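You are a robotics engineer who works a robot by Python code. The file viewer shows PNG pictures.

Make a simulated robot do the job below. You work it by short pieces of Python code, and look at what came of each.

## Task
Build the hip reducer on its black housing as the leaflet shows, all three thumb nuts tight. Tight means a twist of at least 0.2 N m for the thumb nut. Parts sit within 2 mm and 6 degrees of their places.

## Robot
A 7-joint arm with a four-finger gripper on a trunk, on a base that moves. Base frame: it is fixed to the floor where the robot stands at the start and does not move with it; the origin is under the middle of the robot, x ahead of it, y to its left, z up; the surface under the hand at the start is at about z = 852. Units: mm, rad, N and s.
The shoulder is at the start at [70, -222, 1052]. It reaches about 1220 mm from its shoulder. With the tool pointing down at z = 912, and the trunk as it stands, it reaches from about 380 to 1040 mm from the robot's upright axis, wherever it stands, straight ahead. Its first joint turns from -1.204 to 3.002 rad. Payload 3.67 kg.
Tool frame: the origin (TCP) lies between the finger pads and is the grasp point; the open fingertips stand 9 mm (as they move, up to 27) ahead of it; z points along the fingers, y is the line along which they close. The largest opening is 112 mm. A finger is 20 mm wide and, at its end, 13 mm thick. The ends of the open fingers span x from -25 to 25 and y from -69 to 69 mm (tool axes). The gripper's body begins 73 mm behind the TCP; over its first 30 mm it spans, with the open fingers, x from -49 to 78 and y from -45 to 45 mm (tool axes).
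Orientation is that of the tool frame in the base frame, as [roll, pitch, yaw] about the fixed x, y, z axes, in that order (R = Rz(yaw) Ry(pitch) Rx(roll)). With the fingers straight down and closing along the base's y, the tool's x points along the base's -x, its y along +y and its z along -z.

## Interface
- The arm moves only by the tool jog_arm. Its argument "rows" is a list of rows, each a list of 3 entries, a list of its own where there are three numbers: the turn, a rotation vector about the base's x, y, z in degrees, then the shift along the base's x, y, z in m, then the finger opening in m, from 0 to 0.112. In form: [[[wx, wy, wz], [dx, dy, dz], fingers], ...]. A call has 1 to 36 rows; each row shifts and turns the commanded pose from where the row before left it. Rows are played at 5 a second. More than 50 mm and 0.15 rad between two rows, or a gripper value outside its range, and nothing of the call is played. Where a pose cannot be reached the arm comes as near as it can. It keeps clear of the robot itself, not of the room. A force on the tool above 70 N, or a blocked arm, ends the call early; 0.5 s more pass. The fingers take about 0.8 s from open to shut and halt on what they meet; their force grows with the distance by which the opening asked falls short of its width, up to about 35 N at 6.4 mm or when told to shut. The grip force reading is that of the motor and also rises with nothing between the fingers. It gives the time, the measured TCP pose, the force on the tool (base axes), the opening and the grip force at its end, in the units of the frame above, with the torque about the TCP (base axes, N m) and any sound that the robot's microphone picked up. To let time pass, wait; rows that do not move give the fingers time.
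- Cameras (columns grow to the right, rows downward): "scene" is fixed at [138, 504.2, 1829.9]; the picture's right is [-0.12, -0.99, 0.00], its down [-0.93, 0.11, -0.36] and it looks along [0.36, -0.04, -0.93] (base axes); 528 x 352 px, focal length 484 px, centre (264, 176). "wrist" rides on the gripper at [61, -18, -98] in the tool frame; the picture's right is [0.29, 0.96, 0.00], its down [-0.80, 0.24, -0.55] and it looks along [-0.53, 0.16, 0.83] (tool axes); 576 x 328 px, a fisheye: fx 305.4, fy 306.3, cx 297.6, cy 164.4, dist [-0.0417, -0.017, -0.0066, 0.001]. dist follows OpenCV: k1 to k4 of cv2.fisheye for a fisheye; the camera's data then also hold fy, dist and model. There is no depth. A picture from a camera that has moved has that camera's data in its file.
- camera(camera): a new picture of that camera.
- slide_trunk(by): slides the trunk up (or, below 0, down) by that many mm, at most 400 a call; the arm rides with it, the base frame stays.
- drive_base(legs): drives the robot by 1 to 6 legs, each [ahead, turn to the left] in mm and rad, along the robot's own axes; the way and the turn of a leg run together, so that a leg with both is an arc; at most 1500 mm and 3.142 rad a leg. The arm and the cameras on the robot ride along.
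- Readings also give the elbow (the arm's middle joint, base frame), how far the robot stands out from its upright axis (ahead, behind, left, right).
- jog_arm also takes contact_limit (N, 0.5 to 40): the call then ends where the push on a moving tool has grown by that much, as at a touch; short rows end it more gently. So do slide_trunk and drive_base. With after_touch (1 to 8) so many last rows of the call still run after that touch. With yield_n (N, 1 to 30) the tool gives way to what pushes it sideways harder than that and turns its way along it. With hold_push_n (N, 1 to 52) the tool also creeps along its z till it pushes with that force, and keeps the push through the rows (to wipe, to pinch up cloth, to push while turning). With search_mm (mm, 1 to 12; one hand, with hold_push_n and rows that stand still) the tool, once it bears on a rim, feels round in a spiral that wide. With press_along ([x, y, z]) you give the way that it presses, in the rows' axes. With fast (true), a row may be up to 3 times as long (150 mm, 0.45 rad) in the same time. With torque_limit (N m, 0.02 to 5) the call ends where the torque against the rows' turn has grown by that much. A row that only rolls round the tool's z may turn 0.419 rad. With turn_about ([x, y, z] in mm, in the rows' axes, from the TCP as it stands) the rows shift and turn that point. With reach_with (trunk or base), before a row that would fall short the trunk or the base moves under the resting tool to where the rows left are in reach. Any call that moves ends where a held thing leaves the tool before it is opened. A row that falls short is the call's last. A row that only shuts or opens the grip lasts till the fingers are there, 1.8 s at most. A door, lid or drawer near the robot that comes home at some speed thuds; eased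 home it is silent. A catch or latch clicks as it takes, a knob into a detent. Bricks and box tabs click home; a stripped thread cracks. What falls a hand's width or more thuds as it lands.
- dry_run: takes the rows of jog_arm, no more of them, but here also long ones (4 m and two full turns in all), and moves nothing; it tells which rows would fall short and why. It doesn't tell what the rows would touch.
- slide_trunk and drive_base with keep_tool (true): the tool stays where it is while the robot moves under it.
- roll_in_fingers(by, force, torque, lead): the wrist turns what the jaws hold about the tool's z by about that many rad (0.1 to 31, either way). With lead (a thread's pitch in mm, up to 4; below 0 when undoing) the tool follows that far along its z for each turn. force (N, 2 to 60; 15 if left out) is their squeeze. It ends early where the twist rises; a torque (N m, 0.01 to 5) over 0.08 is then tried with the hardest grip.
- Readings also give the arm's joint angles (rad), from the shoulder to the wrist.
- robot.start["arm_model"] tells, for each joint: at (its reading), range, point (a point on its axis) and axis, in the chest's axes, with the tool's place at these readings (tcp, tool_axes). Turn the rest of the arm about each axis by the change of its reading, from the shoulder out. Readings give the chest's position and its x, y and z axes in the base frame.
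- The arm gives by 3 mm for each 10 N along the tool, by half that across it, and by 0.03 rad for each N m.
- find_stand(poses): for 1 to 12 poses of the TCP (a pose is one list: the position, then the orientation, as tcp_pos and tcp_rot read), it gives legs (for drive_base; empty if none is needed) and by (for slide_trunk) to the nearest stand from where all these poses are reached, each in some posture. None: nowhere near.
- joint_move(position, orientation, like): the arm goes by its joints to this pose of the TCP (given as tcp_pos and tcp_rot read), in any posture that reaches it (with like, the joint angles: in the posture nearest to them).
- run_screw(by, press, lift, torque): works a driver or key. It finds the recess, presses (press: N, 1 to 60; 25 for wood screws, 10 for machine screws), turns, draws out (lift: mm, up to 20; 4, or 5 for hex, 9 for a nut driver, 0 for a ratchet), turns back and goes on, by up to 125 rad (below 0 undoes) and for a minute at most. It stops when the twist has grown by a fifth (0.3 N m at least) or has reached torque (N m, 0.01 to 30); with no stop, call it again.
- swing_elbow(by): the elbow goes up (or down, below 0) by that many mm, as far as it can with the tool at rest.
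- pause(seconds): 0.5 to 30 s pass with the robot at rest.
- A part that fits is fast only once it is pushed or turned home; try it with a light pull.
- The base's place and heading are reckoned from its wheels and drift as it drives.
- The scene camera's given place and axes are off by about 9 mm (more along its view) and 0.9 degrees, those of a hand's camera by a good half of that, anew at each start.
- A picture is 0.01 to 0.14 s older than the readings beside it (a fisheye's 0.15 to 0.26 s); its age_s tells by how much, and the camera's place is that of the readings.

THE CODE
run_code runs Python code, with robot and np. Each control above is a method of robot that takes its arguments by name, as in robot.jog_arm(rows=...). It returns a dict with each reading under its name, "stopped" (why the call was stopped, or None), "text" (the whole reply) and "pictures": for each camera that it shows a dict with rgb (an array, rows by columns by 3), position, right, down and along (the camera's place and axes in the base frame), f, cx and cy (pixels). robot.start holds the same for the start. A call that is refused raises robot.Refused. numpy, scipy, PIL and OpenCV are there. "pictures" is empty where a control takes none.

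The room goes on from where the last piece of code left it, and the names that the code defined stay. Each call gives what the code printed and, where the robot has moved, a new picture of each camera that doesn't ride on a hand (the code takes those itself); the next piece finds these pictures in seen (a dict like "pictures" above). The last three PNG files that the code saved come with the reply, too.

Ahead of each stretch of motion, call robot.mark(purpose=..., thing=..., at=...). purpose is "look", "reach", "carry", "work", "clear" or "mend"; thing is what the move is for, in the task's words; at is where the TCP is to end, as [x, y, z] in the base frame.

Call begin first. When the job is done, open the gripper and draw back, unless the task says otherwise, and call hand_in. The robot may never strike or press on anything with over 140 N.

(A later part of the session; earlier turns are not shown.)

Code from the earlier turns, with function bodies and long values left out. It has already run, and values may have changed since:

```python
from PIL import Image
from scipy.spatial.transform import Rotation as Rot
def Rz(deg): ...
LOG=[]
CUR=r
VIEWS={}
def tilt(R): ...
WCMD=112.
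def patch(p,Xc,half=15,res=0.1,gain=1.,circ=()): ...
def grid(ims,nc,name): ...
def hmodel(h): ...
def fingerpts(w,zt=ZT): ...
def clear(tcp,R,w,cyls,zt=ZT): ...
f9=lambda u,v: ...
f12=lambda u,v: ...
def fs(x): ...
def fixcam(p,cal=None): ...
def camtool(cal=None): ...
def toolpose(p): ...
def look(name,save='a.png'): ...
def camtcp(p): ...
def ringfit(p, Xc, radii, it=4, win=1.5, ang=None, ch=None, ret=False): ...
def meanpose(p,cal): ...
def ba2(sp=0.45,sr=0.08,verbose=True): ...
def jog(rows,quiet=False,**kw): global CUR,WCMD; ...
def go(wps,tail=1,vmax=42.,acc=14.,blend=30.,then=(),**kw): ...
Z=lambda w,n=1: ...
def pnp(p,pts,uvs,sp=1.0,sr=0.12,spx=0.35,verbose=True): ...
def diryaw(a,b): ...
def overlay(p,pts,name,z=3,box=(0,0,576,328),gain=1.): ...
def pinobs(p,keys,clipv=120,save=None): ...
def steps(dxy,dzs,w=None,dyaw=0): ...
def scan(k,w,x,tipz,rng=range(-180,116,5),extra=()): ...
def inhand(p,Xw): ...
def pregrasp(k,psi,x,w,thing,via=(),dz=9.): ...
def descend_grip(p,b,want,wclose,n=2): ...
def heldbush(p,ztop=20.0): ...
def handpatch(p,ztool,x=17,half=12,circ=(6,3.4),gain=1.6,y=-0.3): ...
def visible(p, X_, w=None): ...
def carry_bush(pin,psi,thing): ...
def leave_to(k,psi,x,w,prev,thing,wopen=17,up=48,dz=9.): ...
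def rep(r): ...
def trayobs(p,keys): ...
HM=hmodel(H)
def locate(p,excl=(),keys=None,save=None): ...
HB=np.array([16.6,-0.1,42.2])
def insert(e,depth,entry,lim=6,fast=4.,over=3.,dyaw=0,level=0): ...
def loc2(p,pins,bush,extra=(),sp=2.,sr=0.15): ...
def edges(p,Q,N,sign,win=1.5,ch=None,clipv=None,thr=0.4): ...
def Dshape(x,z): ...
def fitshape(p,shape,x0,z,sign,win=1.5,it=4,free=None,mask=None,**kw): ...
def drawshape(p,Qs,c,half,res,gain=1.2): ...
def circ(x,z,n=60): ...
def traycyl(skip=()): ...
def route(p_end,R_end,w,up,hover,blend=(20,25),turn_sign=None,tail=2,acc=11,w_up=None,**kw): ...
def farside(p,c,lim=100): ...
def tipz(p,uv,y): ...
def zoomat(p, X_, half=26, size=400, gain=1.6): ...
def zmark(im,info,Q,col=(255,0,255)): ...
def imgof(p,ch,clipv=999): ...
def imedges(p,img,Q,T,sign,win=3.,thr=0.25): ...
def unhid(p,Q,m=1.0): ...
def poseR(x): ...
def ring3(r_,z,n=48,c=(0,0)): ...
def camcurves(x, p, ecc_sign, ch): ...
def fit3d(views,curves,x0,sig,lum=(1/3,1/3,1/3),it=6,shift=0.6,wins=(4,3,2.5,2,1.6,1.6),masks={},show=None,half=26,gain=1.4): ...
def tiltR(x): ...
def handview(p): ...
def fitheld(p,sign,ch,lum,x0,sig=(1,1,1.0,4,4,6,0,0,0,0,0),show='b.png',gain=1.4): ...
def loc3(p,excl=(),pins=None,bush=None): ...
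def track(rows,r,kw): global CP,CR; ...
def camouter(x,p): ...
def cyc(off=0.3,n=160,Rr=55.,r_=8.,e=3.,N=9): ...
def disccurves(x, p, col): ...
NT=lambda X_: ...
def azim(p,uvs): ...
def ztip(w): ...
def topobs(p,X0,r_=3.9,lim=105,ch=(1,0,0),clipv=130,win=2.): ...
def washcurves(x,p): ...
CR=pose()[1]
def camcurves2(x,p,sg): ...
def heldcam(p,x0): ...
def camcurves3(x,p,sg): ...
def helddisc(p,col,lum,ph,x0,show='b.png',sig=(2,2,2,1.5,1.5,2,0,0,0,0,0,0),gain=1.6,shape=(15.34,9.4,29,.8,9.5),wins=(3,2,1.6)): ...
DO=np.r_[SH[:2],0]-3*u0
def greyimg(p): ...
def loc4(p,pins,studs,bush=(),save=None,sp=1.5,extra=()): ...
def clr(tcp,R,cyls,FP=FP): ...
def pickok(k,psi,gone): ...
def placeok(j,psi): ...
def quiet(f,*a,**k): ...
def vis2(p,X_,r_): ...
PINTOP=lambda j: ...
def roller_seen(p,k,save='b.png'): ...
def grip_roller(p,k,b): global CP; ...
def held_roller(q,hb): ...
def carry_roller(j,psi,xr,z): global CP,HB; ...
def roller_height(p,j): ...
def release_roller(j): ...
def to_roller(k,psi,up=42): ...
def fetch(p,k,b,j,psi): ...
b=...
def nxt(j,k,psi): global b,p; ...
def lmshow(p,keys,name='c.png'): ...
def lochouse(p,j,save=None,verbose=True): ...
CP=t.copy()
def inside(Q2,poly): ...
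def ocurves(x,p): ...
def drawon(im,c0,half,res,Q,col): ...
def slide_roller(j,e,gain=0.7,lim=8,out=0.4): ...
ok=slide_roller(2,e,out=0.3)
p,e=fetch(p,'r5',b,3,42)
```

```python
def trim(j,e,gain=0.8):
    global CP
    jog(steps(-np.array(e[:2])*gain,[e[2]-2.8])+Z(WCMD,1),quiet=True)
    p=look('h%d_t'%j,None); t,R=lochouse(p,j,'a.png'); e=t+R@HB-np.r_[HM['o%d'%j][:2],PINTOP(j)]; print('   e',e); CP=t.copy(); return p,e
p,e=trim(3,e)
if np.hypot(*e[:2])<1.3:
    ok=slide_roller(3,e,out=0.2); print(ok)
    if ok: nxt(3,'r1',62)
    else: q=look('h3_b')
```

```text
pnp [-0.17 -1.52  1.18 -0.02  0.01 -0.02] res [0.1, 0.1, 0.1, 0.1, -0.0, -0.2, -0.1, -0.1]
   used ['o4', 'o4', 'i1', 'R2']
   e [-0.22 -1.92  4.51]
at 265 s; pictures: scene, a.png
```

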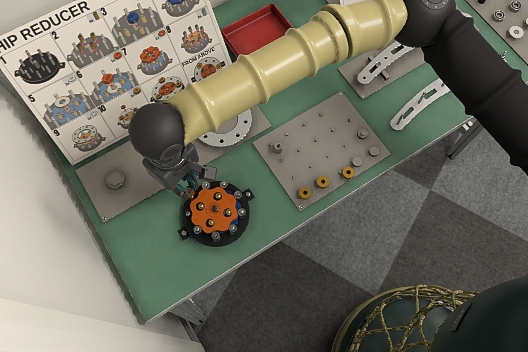

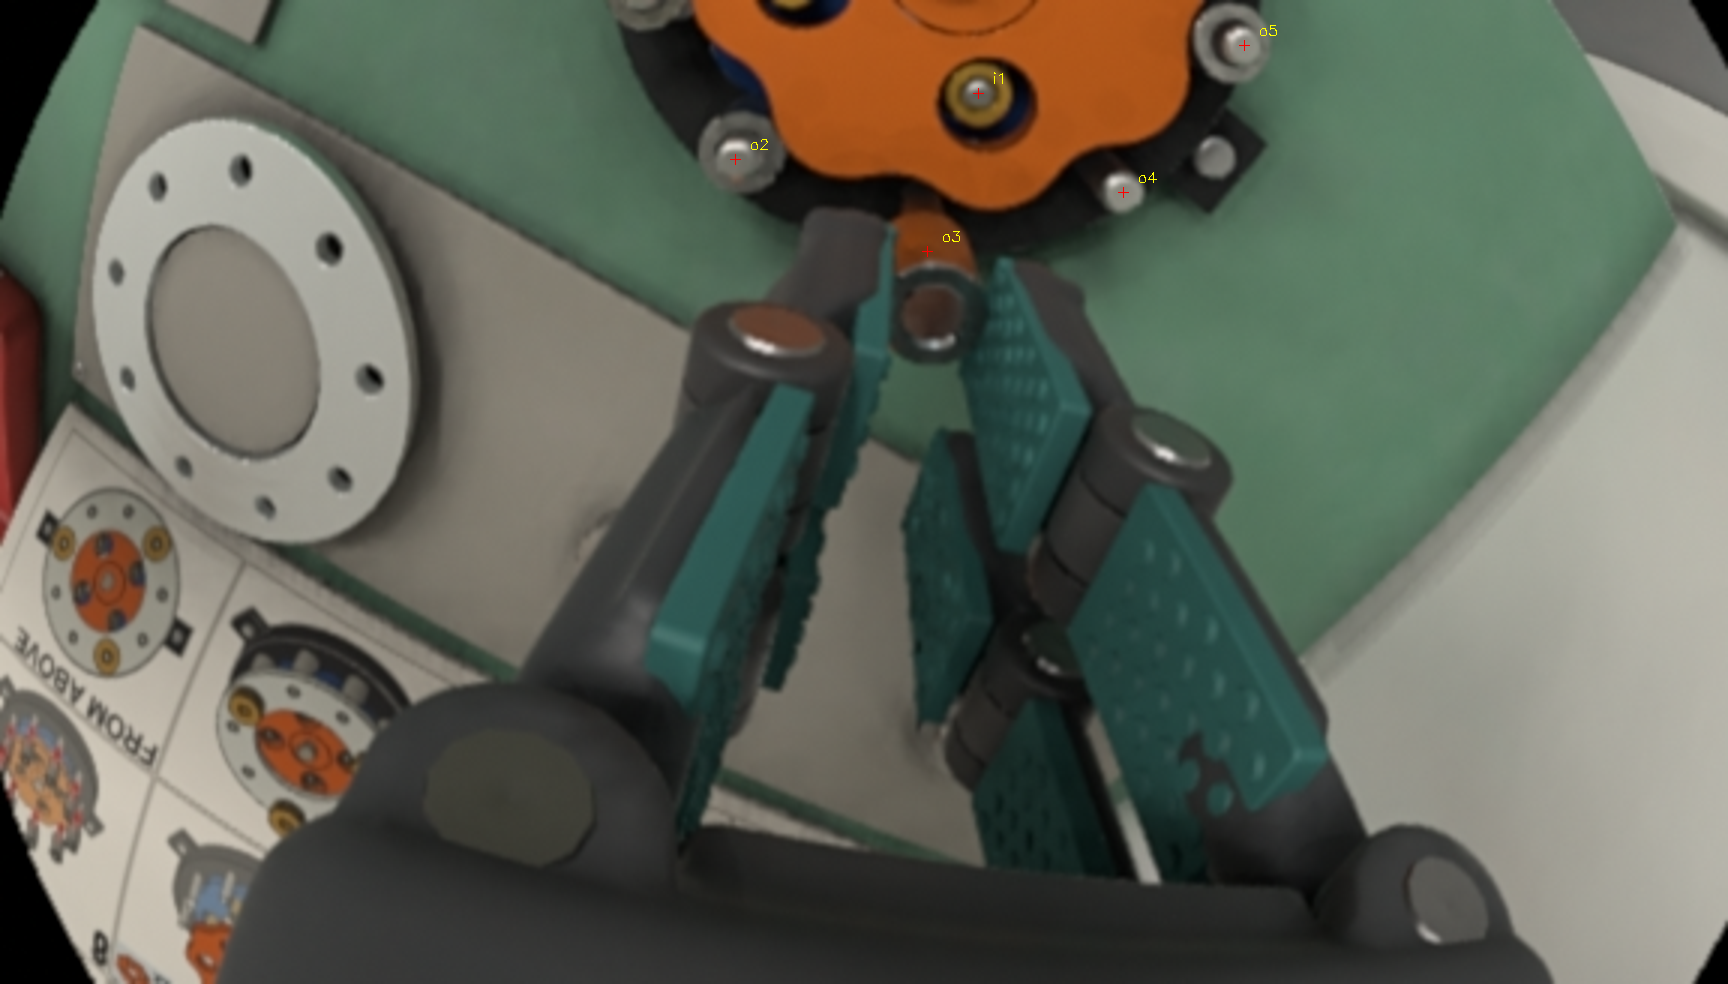

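```python
print(p.get('age_s'),CUR['tcp_pos'],LOG[-1][0])
p=look('h3_u',None); t,R=lochouse(p,3); e=t+R@HB-np.r_[HM['o3'][:2],PINTOP(3)]; print('   e',e,t,p.get('age_s')); CP=t.copy()
```

```text
0.225 [471.1, 610.0, 955.4] [[[0, 0, 0.0], [np.float64(0.0006533708121645305), np.float64(0.002063285573448593), np.float64(-0.003134651899356709)], 0.0115], [[0, 0, 0], [0, 0, 0], 0.0115]]
pnp [-0.17 -1.5   1.11 -0.02  0.   -0.01] res [0.1, 0.1, 0.1, 0.1, -0.0, -0.2, -0.1, -0.1]
   used ['o4', 'o4', 'i1', 'R2']
   e [-0.22 -1.9   4.44] [470.62 608.59 956.24] 0.225
at 265 s; pictures: none, as the robot has not moved
```

```python
ok=slide_roller(3,e,gain=0.75,out=0.1); print(ok)
if ok: nxt(3,'r1',62)
else: q=look('h3_b')
```

```text
t=267.1 p=[471.3 611.4 933.5] yaw=42.09 tilt=[ 0.16 -0.44] F=[-2.0, -4.7, -2.0] T=[-0.04, -0.05, 0.05] w=16.0 g=17.3 q7=-1.883 {'stopped': 'stopped in row 9: the force on the tool changed by as much as was asked'}
   rows 15 read-cmd [ 0.46  1.3  16.5 ]
   travel 22.7 of 39.2
False
at 267 s; pictures: scene, a.png
```

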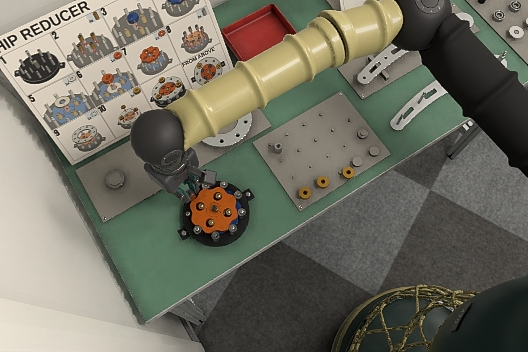

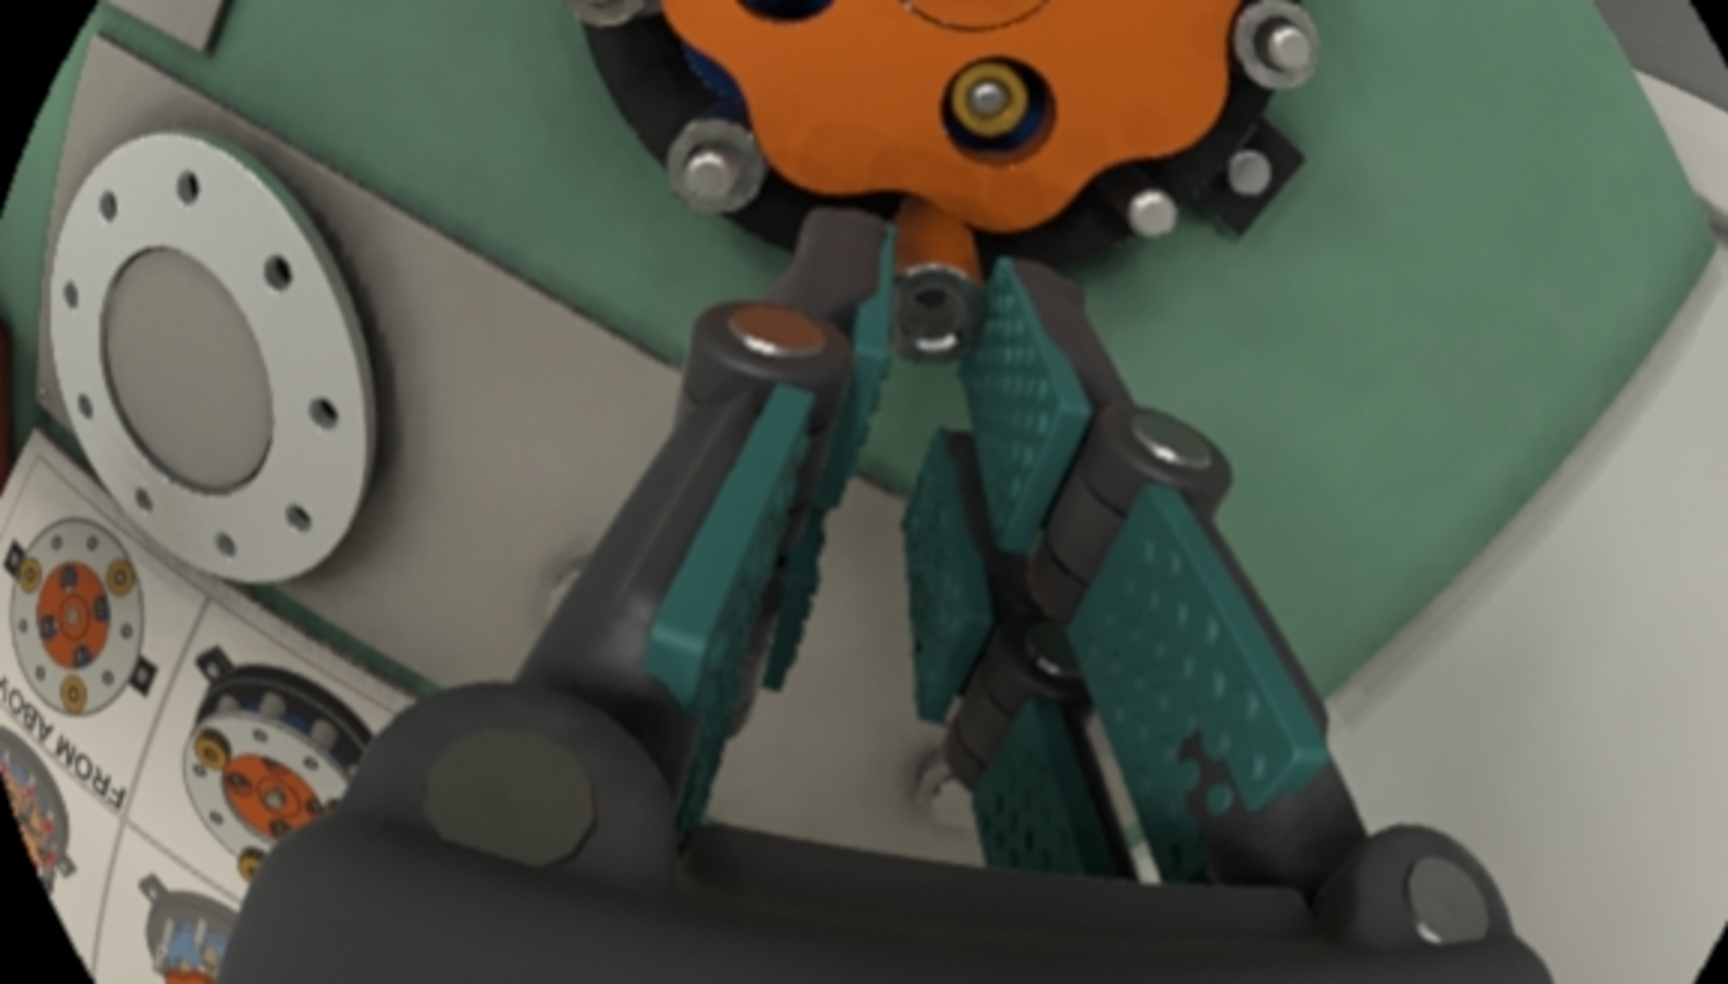

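```python
t,R=lochouse(q,3); print(t, t+R@HB-np.r_[HM['o3'][:2],0], tilt(R))
c0=np.r_[HM['o3'][:2]+[-8,-8],888.3]; ims=[]
for n in ('h2_','h3_','h3_b'):
    im=patch(VIEWS[n],c0,24,0.09,1.8)[:530,:530].copy()
    drawon(im,c0,24,0.09,ring3(8,0,60)[0]+HM['o3'],(255,0,255)); drawon(im,c0,24,0.09,cyc(0.9,300)[0]@Rz(1.45).T+DO,(255,255,0)); ims.append(im)
grid(ims,3,'b.png')
```

```text
pnp [-0.24  0.01  0.67  0.01  0.01 -0.02] res [0.1, 0.1, 0.1, 0.1, -0.3, -0.1, 0.1, -0.1]
   used ['o4', 'o4', 'i1', 'R2']
[471.24 611.19 934.26] [  0.44   0.44 889.01] [ 0.09 -0.44]
at 267 s; pictures: b.png
```

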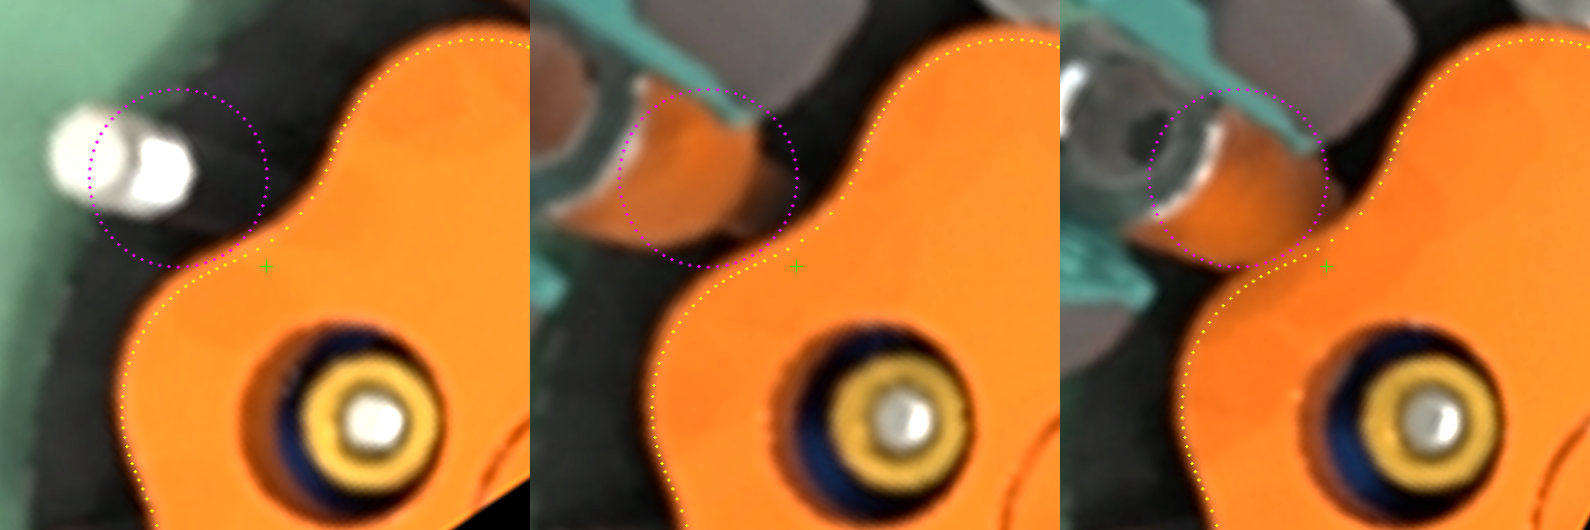

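```python
CP=t.copy(); om=np.array([0.65,-1.1,0]); G=CR@HB; sh=(Rot.from_rotvec(np.radians(om)).as_matrix()-np.eye(3))@(-G)+[0,-0.2,0.2]; print(sh)
w=WCMD/1000
rows=[[om.tolist(),(sh/1000).tolist(),w]]+steps([0,0],[1.2,1.5,3,4,3,2,2.5])+Z(WCMD,1)
r=jog(rows,contact_limit=9)
if r['tcp_pos'][2]<920.5 and not r['stopped']: nxt(3,'r1',62)
else: q=look('h3_c')
```

```text
[-0.87 -0.72  0.54]
t=268.9 p=[471.6 611.3 929.7] yaw=42.20 tilt=[1.09 0.33] F=[-0.4, -4.2, -0.1] T=[-0.09, 0.0, 0.04] w=16.0 g=17.1 q7=-1.873 {'stopped': 'stopped in row 7: the force on the tool changed by as much as was asked'}
   rows 9 read-cmd [ 1.24  0.83 12.09]
at 269 s; pictures: scene, a.png
```

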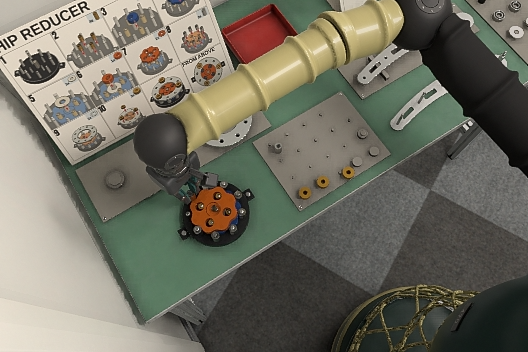

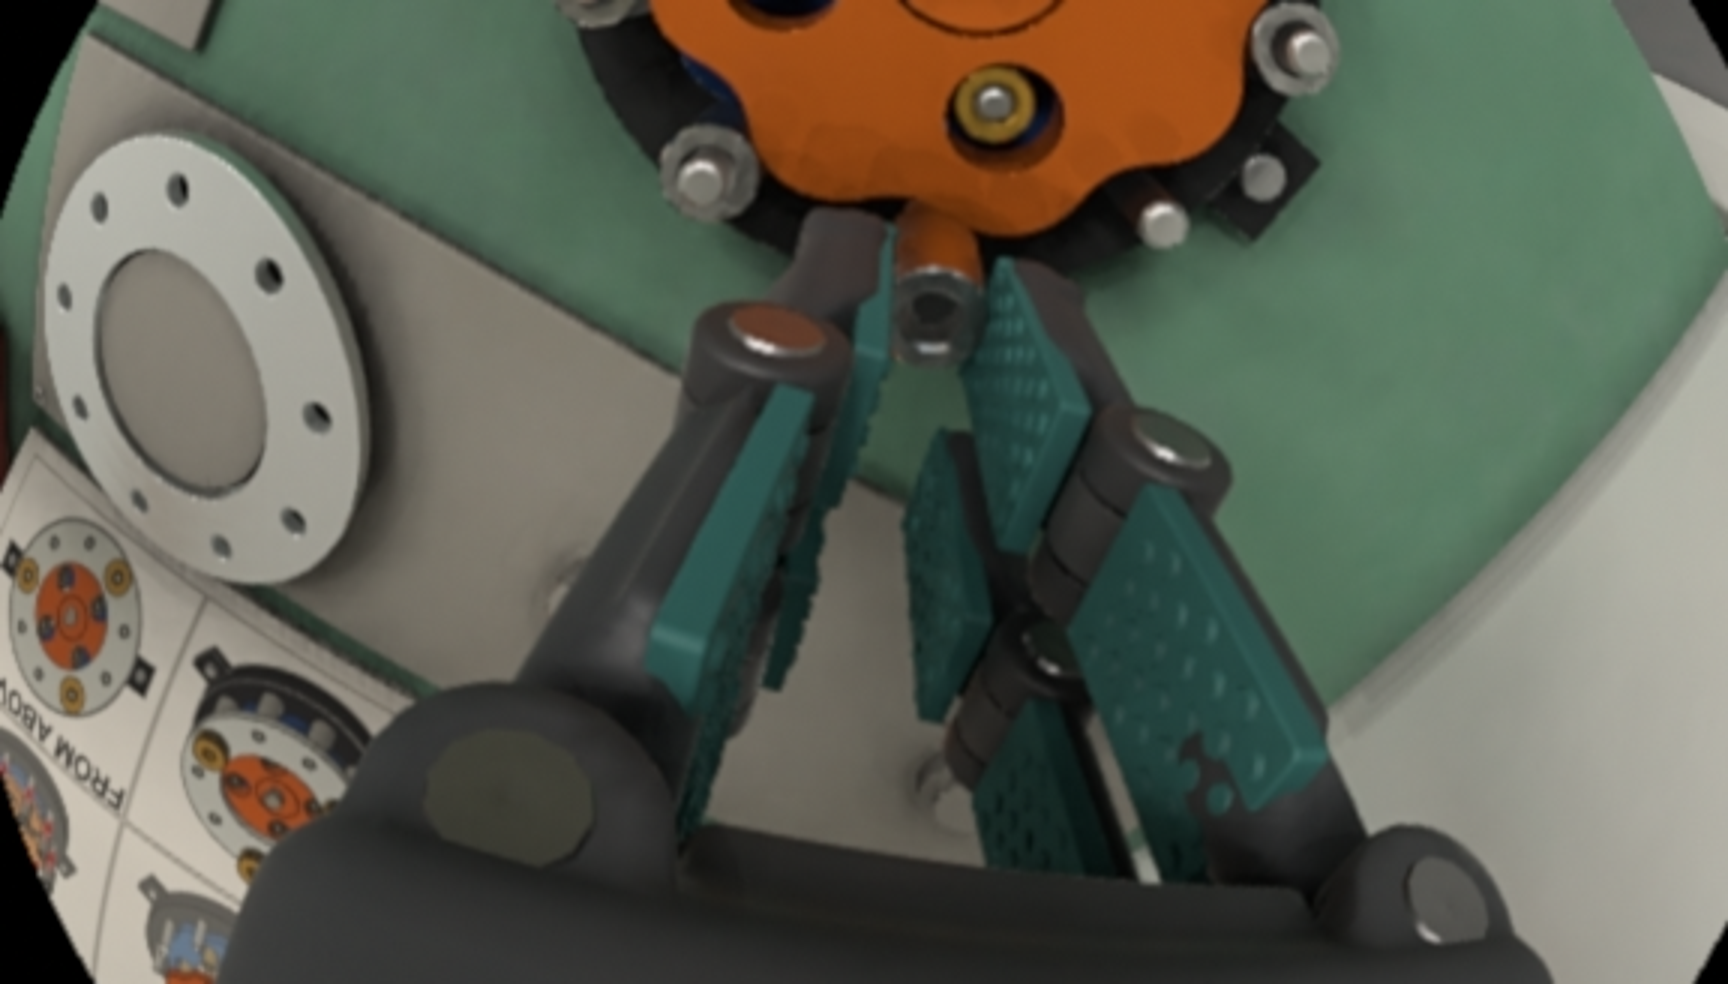

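```python
t,R=lochouse(q,3); print(t, t+R@HB-np.r_[HM['o3'][:2],0], tilt(R)); print(LOG[-1][2]['text'])
c0=np.r_[HM['o3'][:2]+[-22,-12],888.3]; ims=[]
for n in ('h3_b','h3_c'):
    im=patch(VIEWS[n],c0,44,0.11,1.3)[:800,:800].copy()
    drawon(im,c0,44,0.11,ring3(8,0,60)[0]+HM['o3'],(255,0,255)); drawon(im,c0,44,0.11,cyc(0.9,300)[0]@Rz(1.45).T+DO,(255,255,0)); ims.append(im)
grid(ims,2,'b.png')
sc=robot.camera(camera='scene')['pictures']['scene']; Image.fromarray(sc['rgb'][165:255,165:265]).resize((1000,900),Image.BICUBIC).save('c.png')
```

```text
pnp [ 0.11 -0.87 -0.86 -0.01  0.    0.01] res [0.0, 0.0, 0.0, 0.0, -0.3, -0.2, 0.2, 0.1]
   used ['o4', 'o4', 'i1', 'R2']
[470.73 610.83 928.57] [  0.75   0.66 882.97] [1.11 0.32]
t: 268.9
tcp_pos: [471.6, 611.3, 929.7]
tcp_rot: [-3.133, 0.018, -2.405]
force: [-0.4, -4.2, -0.1]
torque: [-0.09, 0.0, 0.04]
width: 16.0
grasp_force: 17.1
joint angles: [1.787, 0.265, 1.473, 1.522, 1.761, 1.546, -1.873]
elbow: [636.0, 159.3, 1157.8]
joints allow a turn about the tool's z of: [5.411, -1.047]
trunk travel left (down, up): [-499.0, 341.0]
robot x, y, heading: [-1.8, -1.0, 0.763]
stands out: [812.0, 280.0, 300.0, 402.0]
chest position: [0.7, -0.1, 1051.0]
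chest axes: [[0.7235, 0.6903, 0.0], [-0.6903, 0.7235, 0.0004], [0.0003, -0.0002, 1.0]]
stopped in row 7: the force on the tool changed by as much as was asked; the commanded pose now lies on the row's line, as far along as the tool got
at 269 s; pictures: b.png, c.png
```

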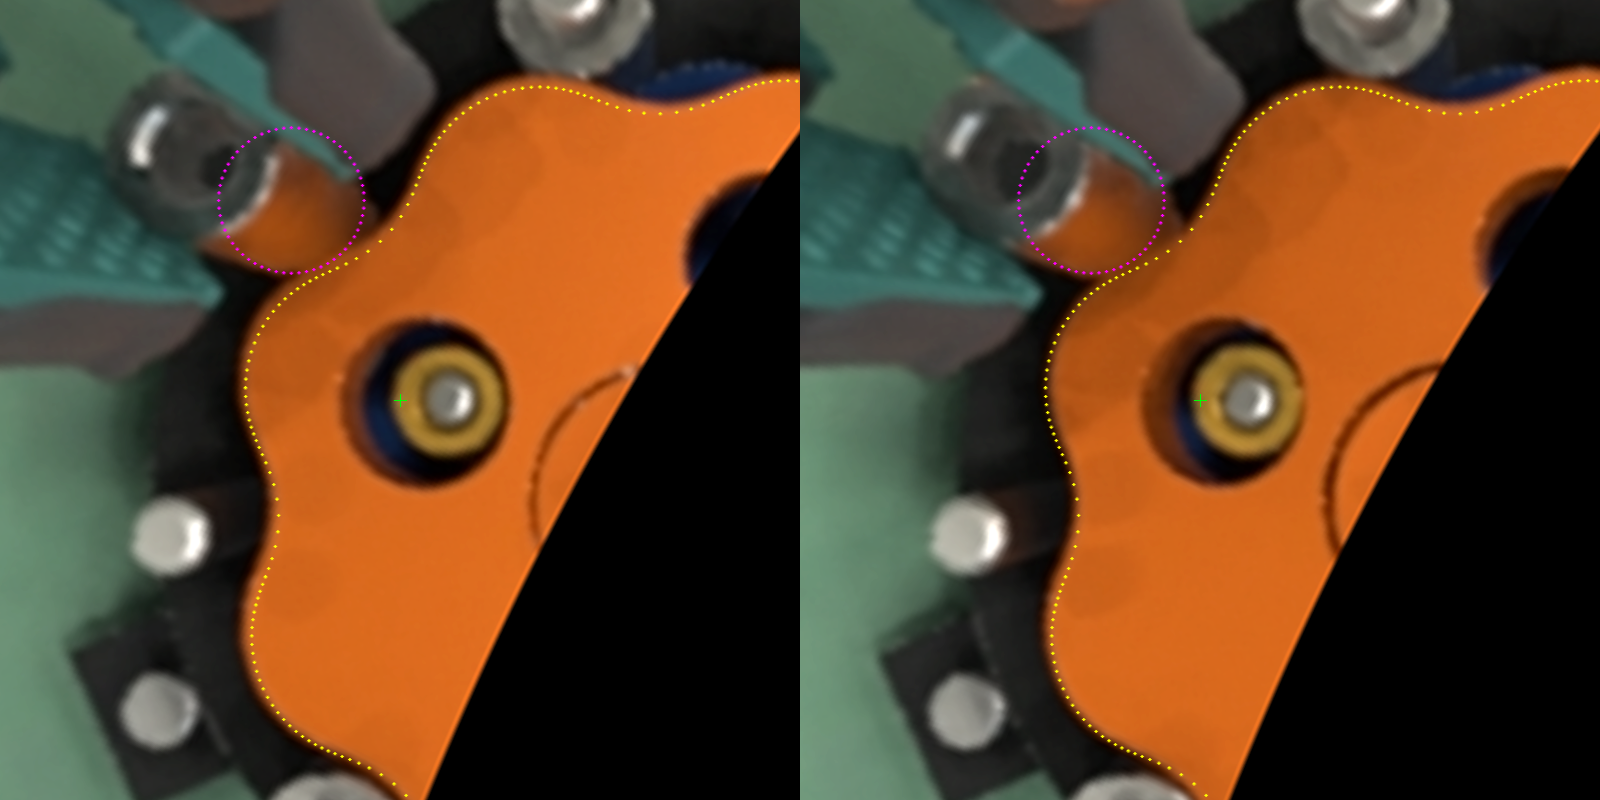

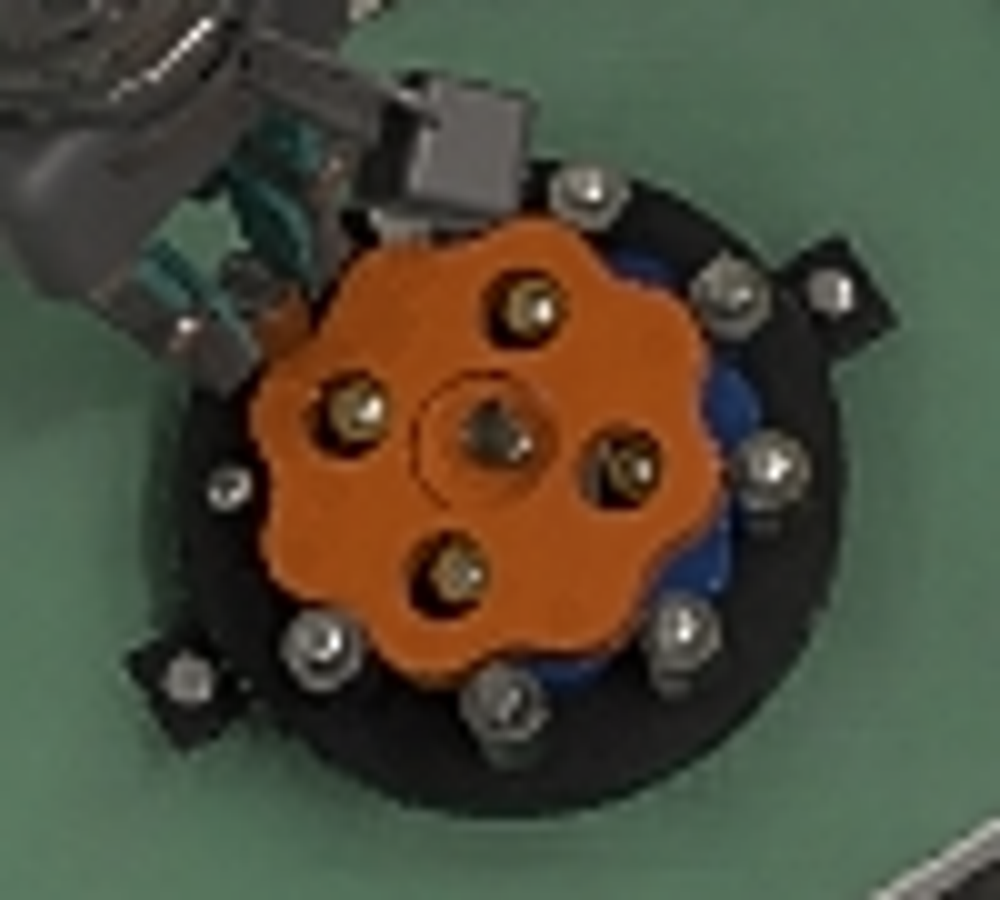

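```python
CP=t.copy()
robot.mark(purpose='mend',thing='grey roller',at=(CP+[-1,-1.5,5.5]).tolist())
w=WCMD/1000
r=jog([[[0,0,0],[-0.0005,-0.0008,0.003],w],[[0,0,0],[-0.00055,-0.0007,0.0025],w]]+Z(WCMD,2))
q=look('h3_d',None); t,R=lochouse(q,3); print(t, t+R@HB-np.r_[HM['o3'][:2],0], tilt(R))
ims=[]
for n in ('h3_b','h3_d'):
    im=patch(VIEWS[n],c0,44,0.11,1.3)[:800,:800].copy()
    drawon(im,c0,44,0.11,ring3(8,0,60)[0]+HM['o3'],(255,0,255)); drawon(im,c0,44,0.11,cyc(0.9,300)[0]@Rz(1.45).T+DO,(255,255,0)); ims.append(im)
grid(ims,2,'b.png')
ims2=[np.array(Image.fromarray(np.clip(VIEWS[n]['rgb'][55:135,270:350]*1.7,0,255).astype(np.uint8)).resize((400,400),Image.BICUBIC)) for n in ('h3_u','h3_b','h3_c','h3_d')]; grid(ims2,4,'a.png')
sc=robot.camera(camera='scene')['pictures']['scene']; Image.fromarray(sc['rgb'][165:255,165:265]).resize((1000,900),Image.BICUBIC).save('c.png')
```

```text
t=269.8 p=[470.  610.9 933.9] yaw=42.20 tilt=[1.43 0.55] F=[2.4, 0.1, -0.6] T=[-0.01, -0.06, 0.01] w=16.0 g=17.2 q7=-1.868 {'mean force': [1.26, 0.14, -1.12]}
   rows 4 read-cmd [ 0.32  1.57 -0.17]
pnp [ 0.15 -0.83 -0.61 -0.01  0.01 -0.04] res [0.0, 0.2, 0.0, 0.2, -0.4, -0.1, 0.2, -0.4]
   used ['o4', 'o4', 'i1', 'R2']
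[470.04 610.43 933.36] [  0.25   0.45 887.67] [1.34 0.53]
at 270 s; pictures: scene, b.png, a.png, c.png
```

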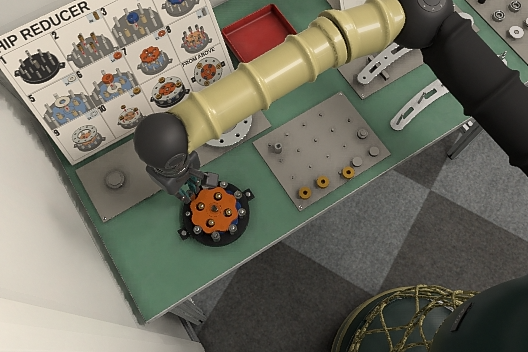

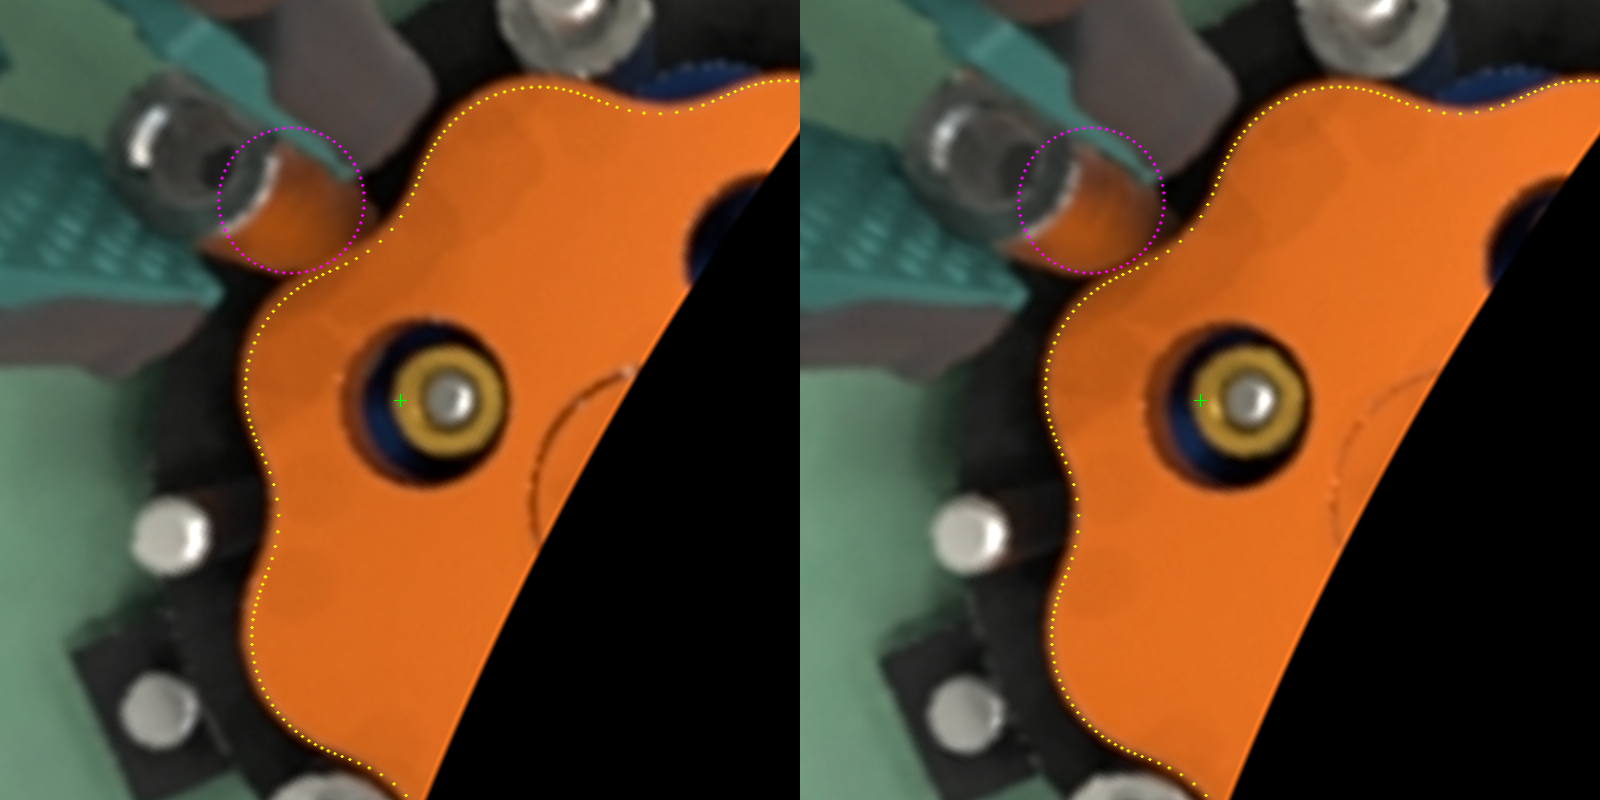

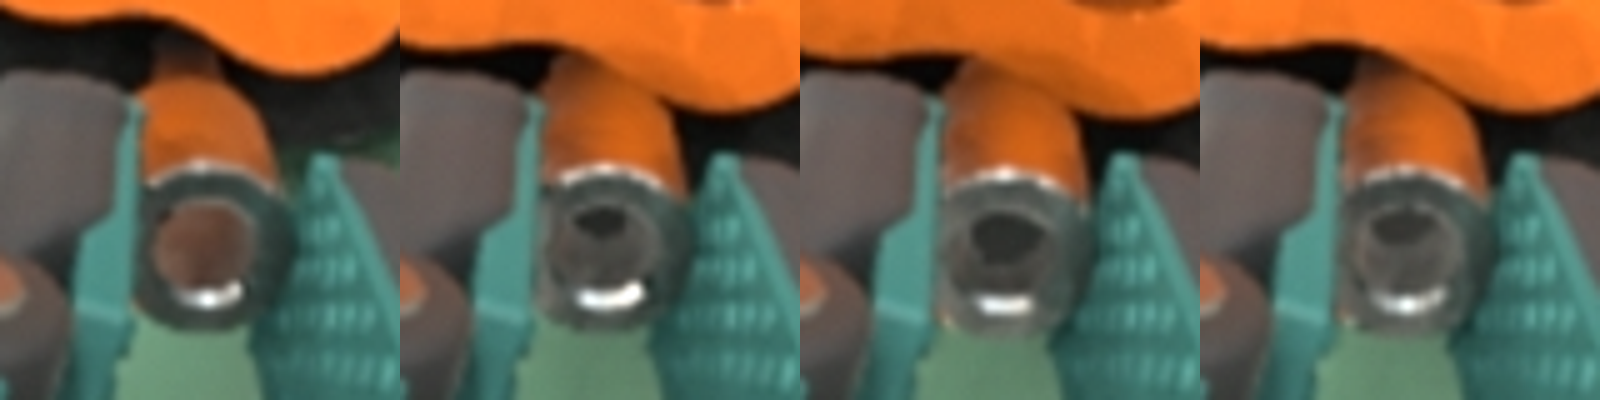

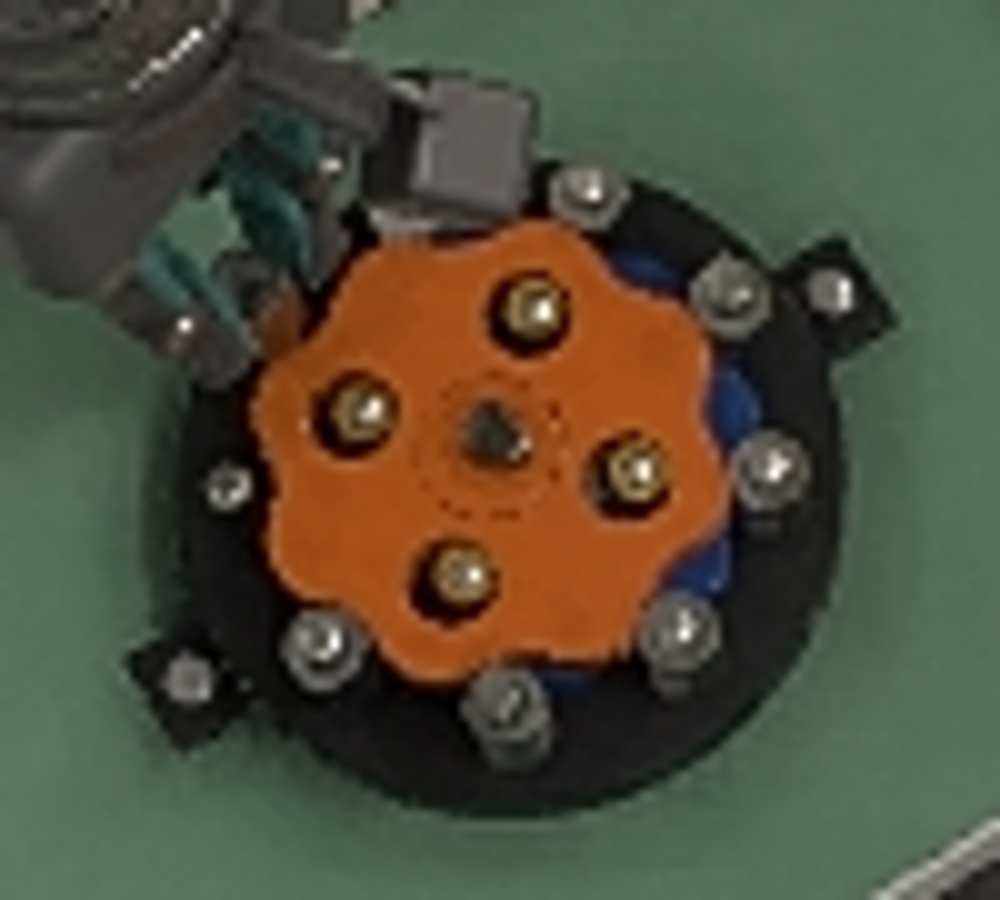

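```python
CP=t.copy()
r=jog(steps([-0.1,-0.3],[1.0,1.0,1.0])+Z(WCMD,1),contact_limit=6)
def chk(name):
    q=look(name,None); t,R=lochouse(q,3); print(t, t+R@HB-np.r_[HM['o3'][:2],0], tilt(R)); ims=[]
    for n in ('h3_d',name):
        im=patch(VIEWS[n],c0,44,0.11,1.3)[:800,:800].copy()
        drawon(im,c0,44,0.11,ring3(8,0,60)[0]+HM['o3'],(255,0,255)); drawon(im,c0,44,0.11,cyc(0.9,300)[0]@Rz(1.45).T+DO,(255,255,0)); ims.append(im)
    grid(ims,2,'b.png'); return q,t
def sceneh(name='c.png'):
    a=np.mean([robot.camera(camera='scene')['pictures']['scene']['rgb'].astype(float) for i in range(4)],0); Image.fromarray(np.clip(a[165:255,165:265]*1.3,0,255).astype(np.uint8)).resize((1000,900),Image.BICUBIC).save(name)
q,t=chk('h3_e'); sceneh()
```

```text
t=270.8 p=[469.3 611.4 932.1] yaw=42.20 tilt=[1.43 0.55] F=[2.8, -0.1, 0.8] T=[-0.01, -0.08, 0.06] w=16.0 g=16.9 q7=-1.866 
   rows 4 read-cmd [-0.64  1.27  1.74]
pnp [ 0.   -0.17 -0.71  0.    0.01 -0.02] res [0.1, 0.1, 0.1, 0.1, -0.4, -0.1, 0.3, -0.2]
   used ['o4', 'o4', 'i1', 'R2']
[469.75 610.25 931.42] [  0.03   0.26 885.71] [1.44 0.53]
at 271 s; pictures: scene, b.png, c.png
```

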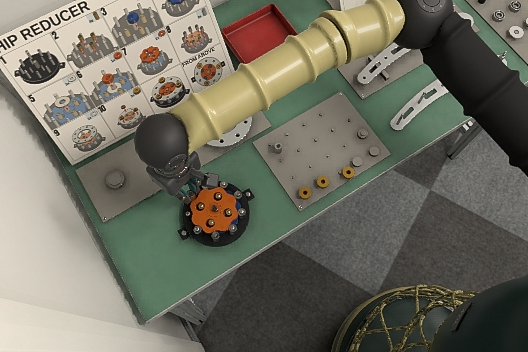

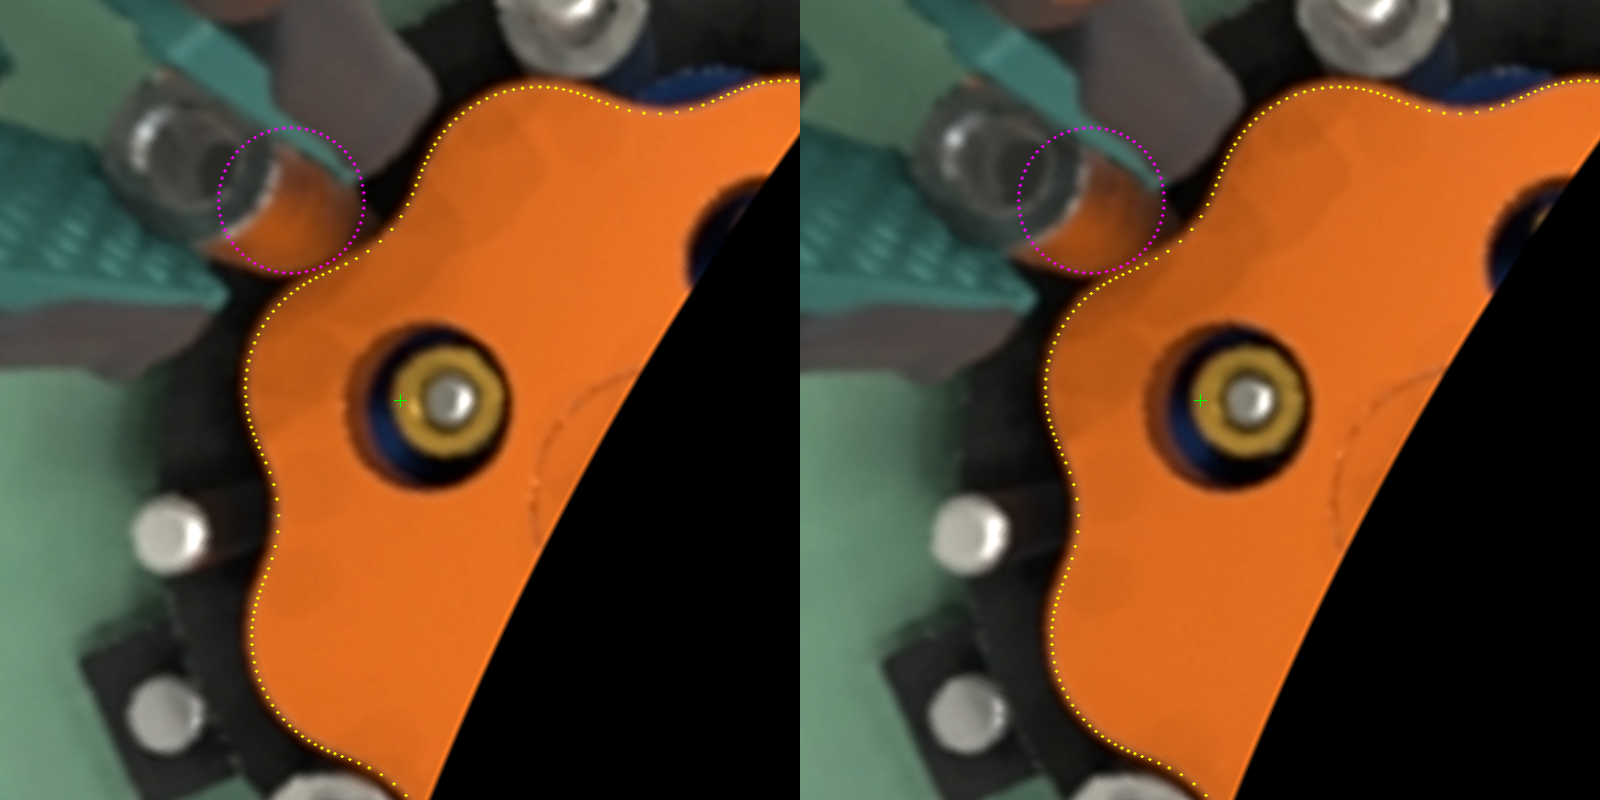

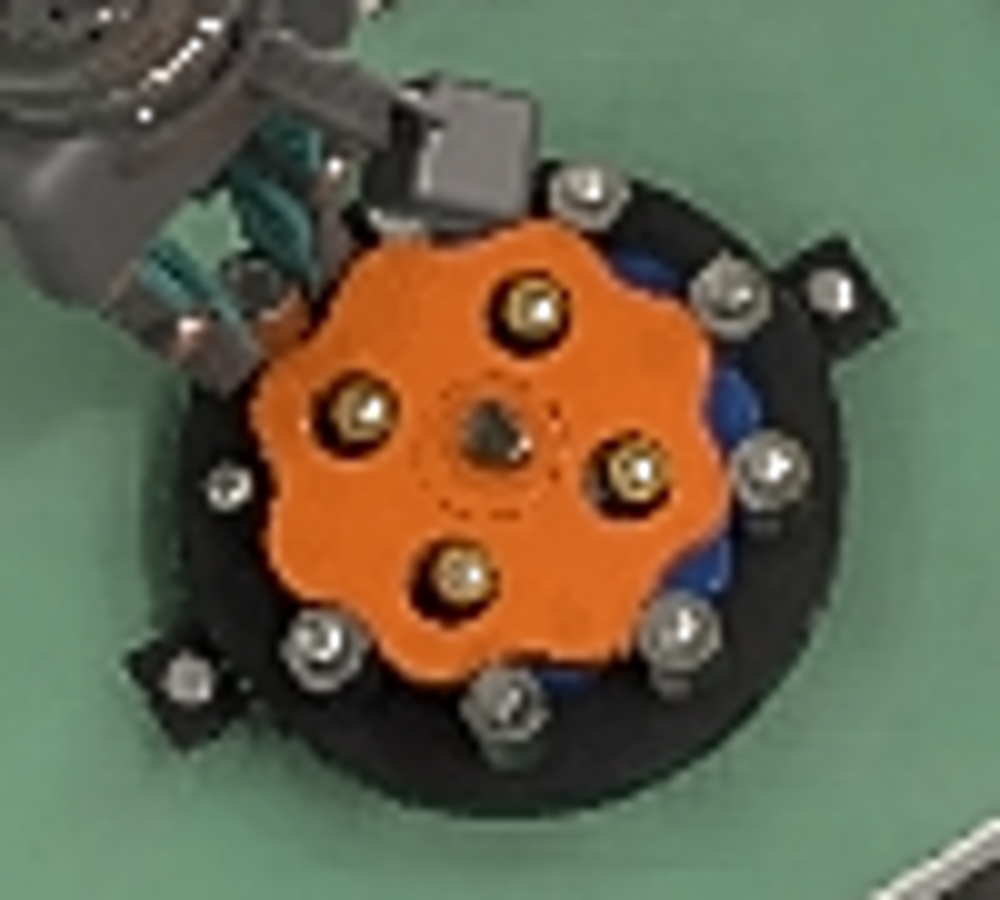

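```python
CP=t.copy()
robot.mark(purpose='carry',thing='grey roller',at=[470,610.3,917])
r=jog(steps([0.3,0],[2.5,3.5,3,2,2,1.4])+Z(WCMD,1),contact_limit=8)
if r['tcp_pos'][2]<920.5 and not r['stopped']: nxt(3,'r1',62)
else: q,t=chk('h3_f'); sceneh()
```

```text
t=272.4 p=[469.9 611.9 916.5] yaw=42.20 tilt=[1.27 0.56] F=[3.1, 0.4, 1.2] T=[-0.06, -0.05, 0.08] w=16.0 g=17.1 q7=-1.864 
   rows 7 read-cmd [-0.15  1.65 -0.52]
   roller top 889.25
t=276.3 p=[557.5 419.6 916.2] yaw=62.09 tilt=[ 0.21 -0.05] F=[-0.3, 0.1, -0.5] T=[0.0, 0.01, -0.01] w=22.0 g=0.1 q7=-2.251 {'mean force': [-0.49, -0.15, -0.29]}
   rows 13 read-cmd [-0.15  0.5   1.4 ]
   r1 [] coarse [ 1.  -0.6] fine [ 0.61 -0.01] [3.88 8.45] 0.13 83 in hand [17.2  -0.1  35.52]
at 276 s; pictures: scene, c.png, a.png
```

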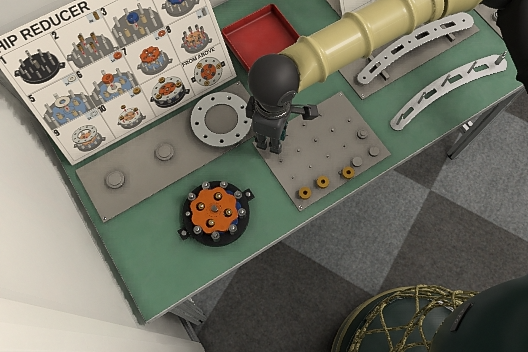

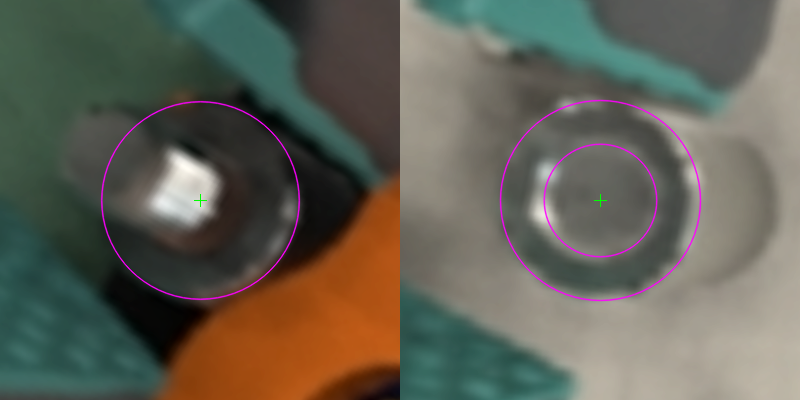

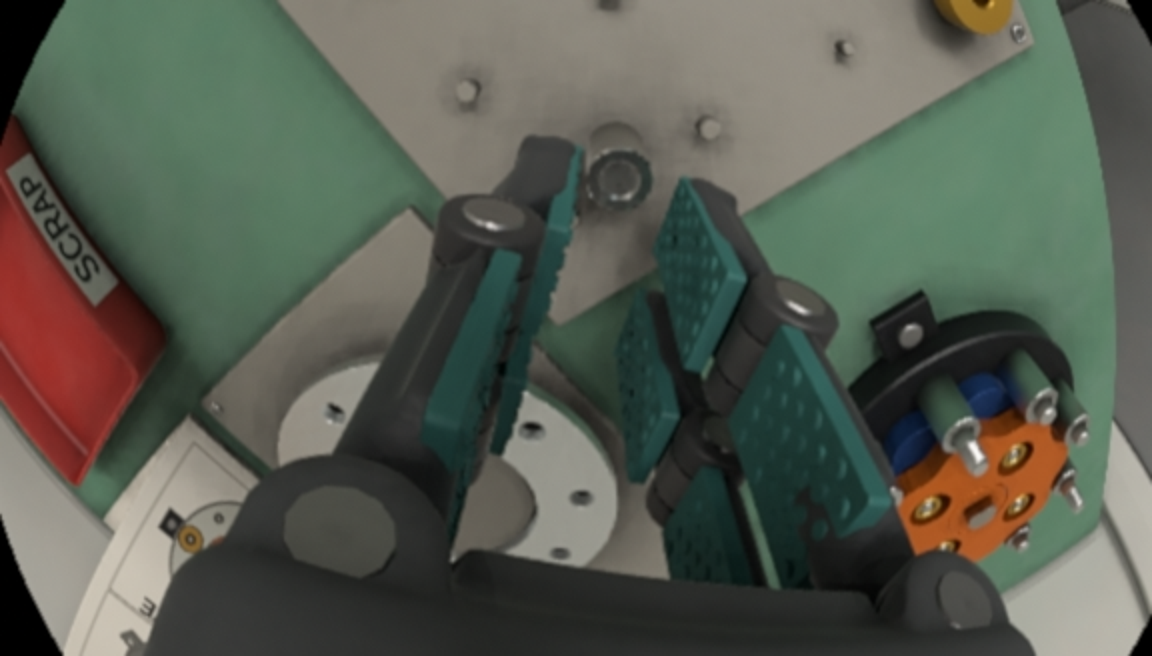

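```python
print(placeok(4,75))
p,e=fetch(p,'r1',b,4,75)
```

```text
5.578920883563855
t=278.1 p=[556.8 418.4 898.7] yaw=62.09 tilt=[ 0.21 -0.05] F=[0.3, -0.1, 0.2] T=[0.01, -0.02, -0.02] w=16.1 g=20.6 q7=-2.248 {'mean force': [0.04, -0.17, -0.09]}
   rows 7 read-cmd [-1.04 -0.67 -0.76]
   by tray [16.   -0.07 18.75] []
   by ring x 16.22 0.34 97
t=281.0 p=[425.8 627.1 945.1] yaw=74.80 tilt=[-0.29  0.14] F=[0.1, 1.7, -0.3] T=[0.01, 0.0, 0.0] w=16.1 g=20.6 q7=-2.391 {'mean force': [0.1, 0.37, -0.21]}
   rows 14 read-cmd [-0.99  1.76 -0.85]
pnp [-0.45 -0.61 -0.4  -0.01  0.01  0.01] res [-0.3, -0.0, 0.1, 0.0, 0.2, -0.0]
   used ['i1', 'R5', 'R3']
   e [-2.42  1.02  3.57] t-CP [-2.01  0.68 -1.3 ] tilt [-0.29  0.09]
   by ring x 16.24 0.26 97
at 281 s; pictures: scene, a.png, b.png
```

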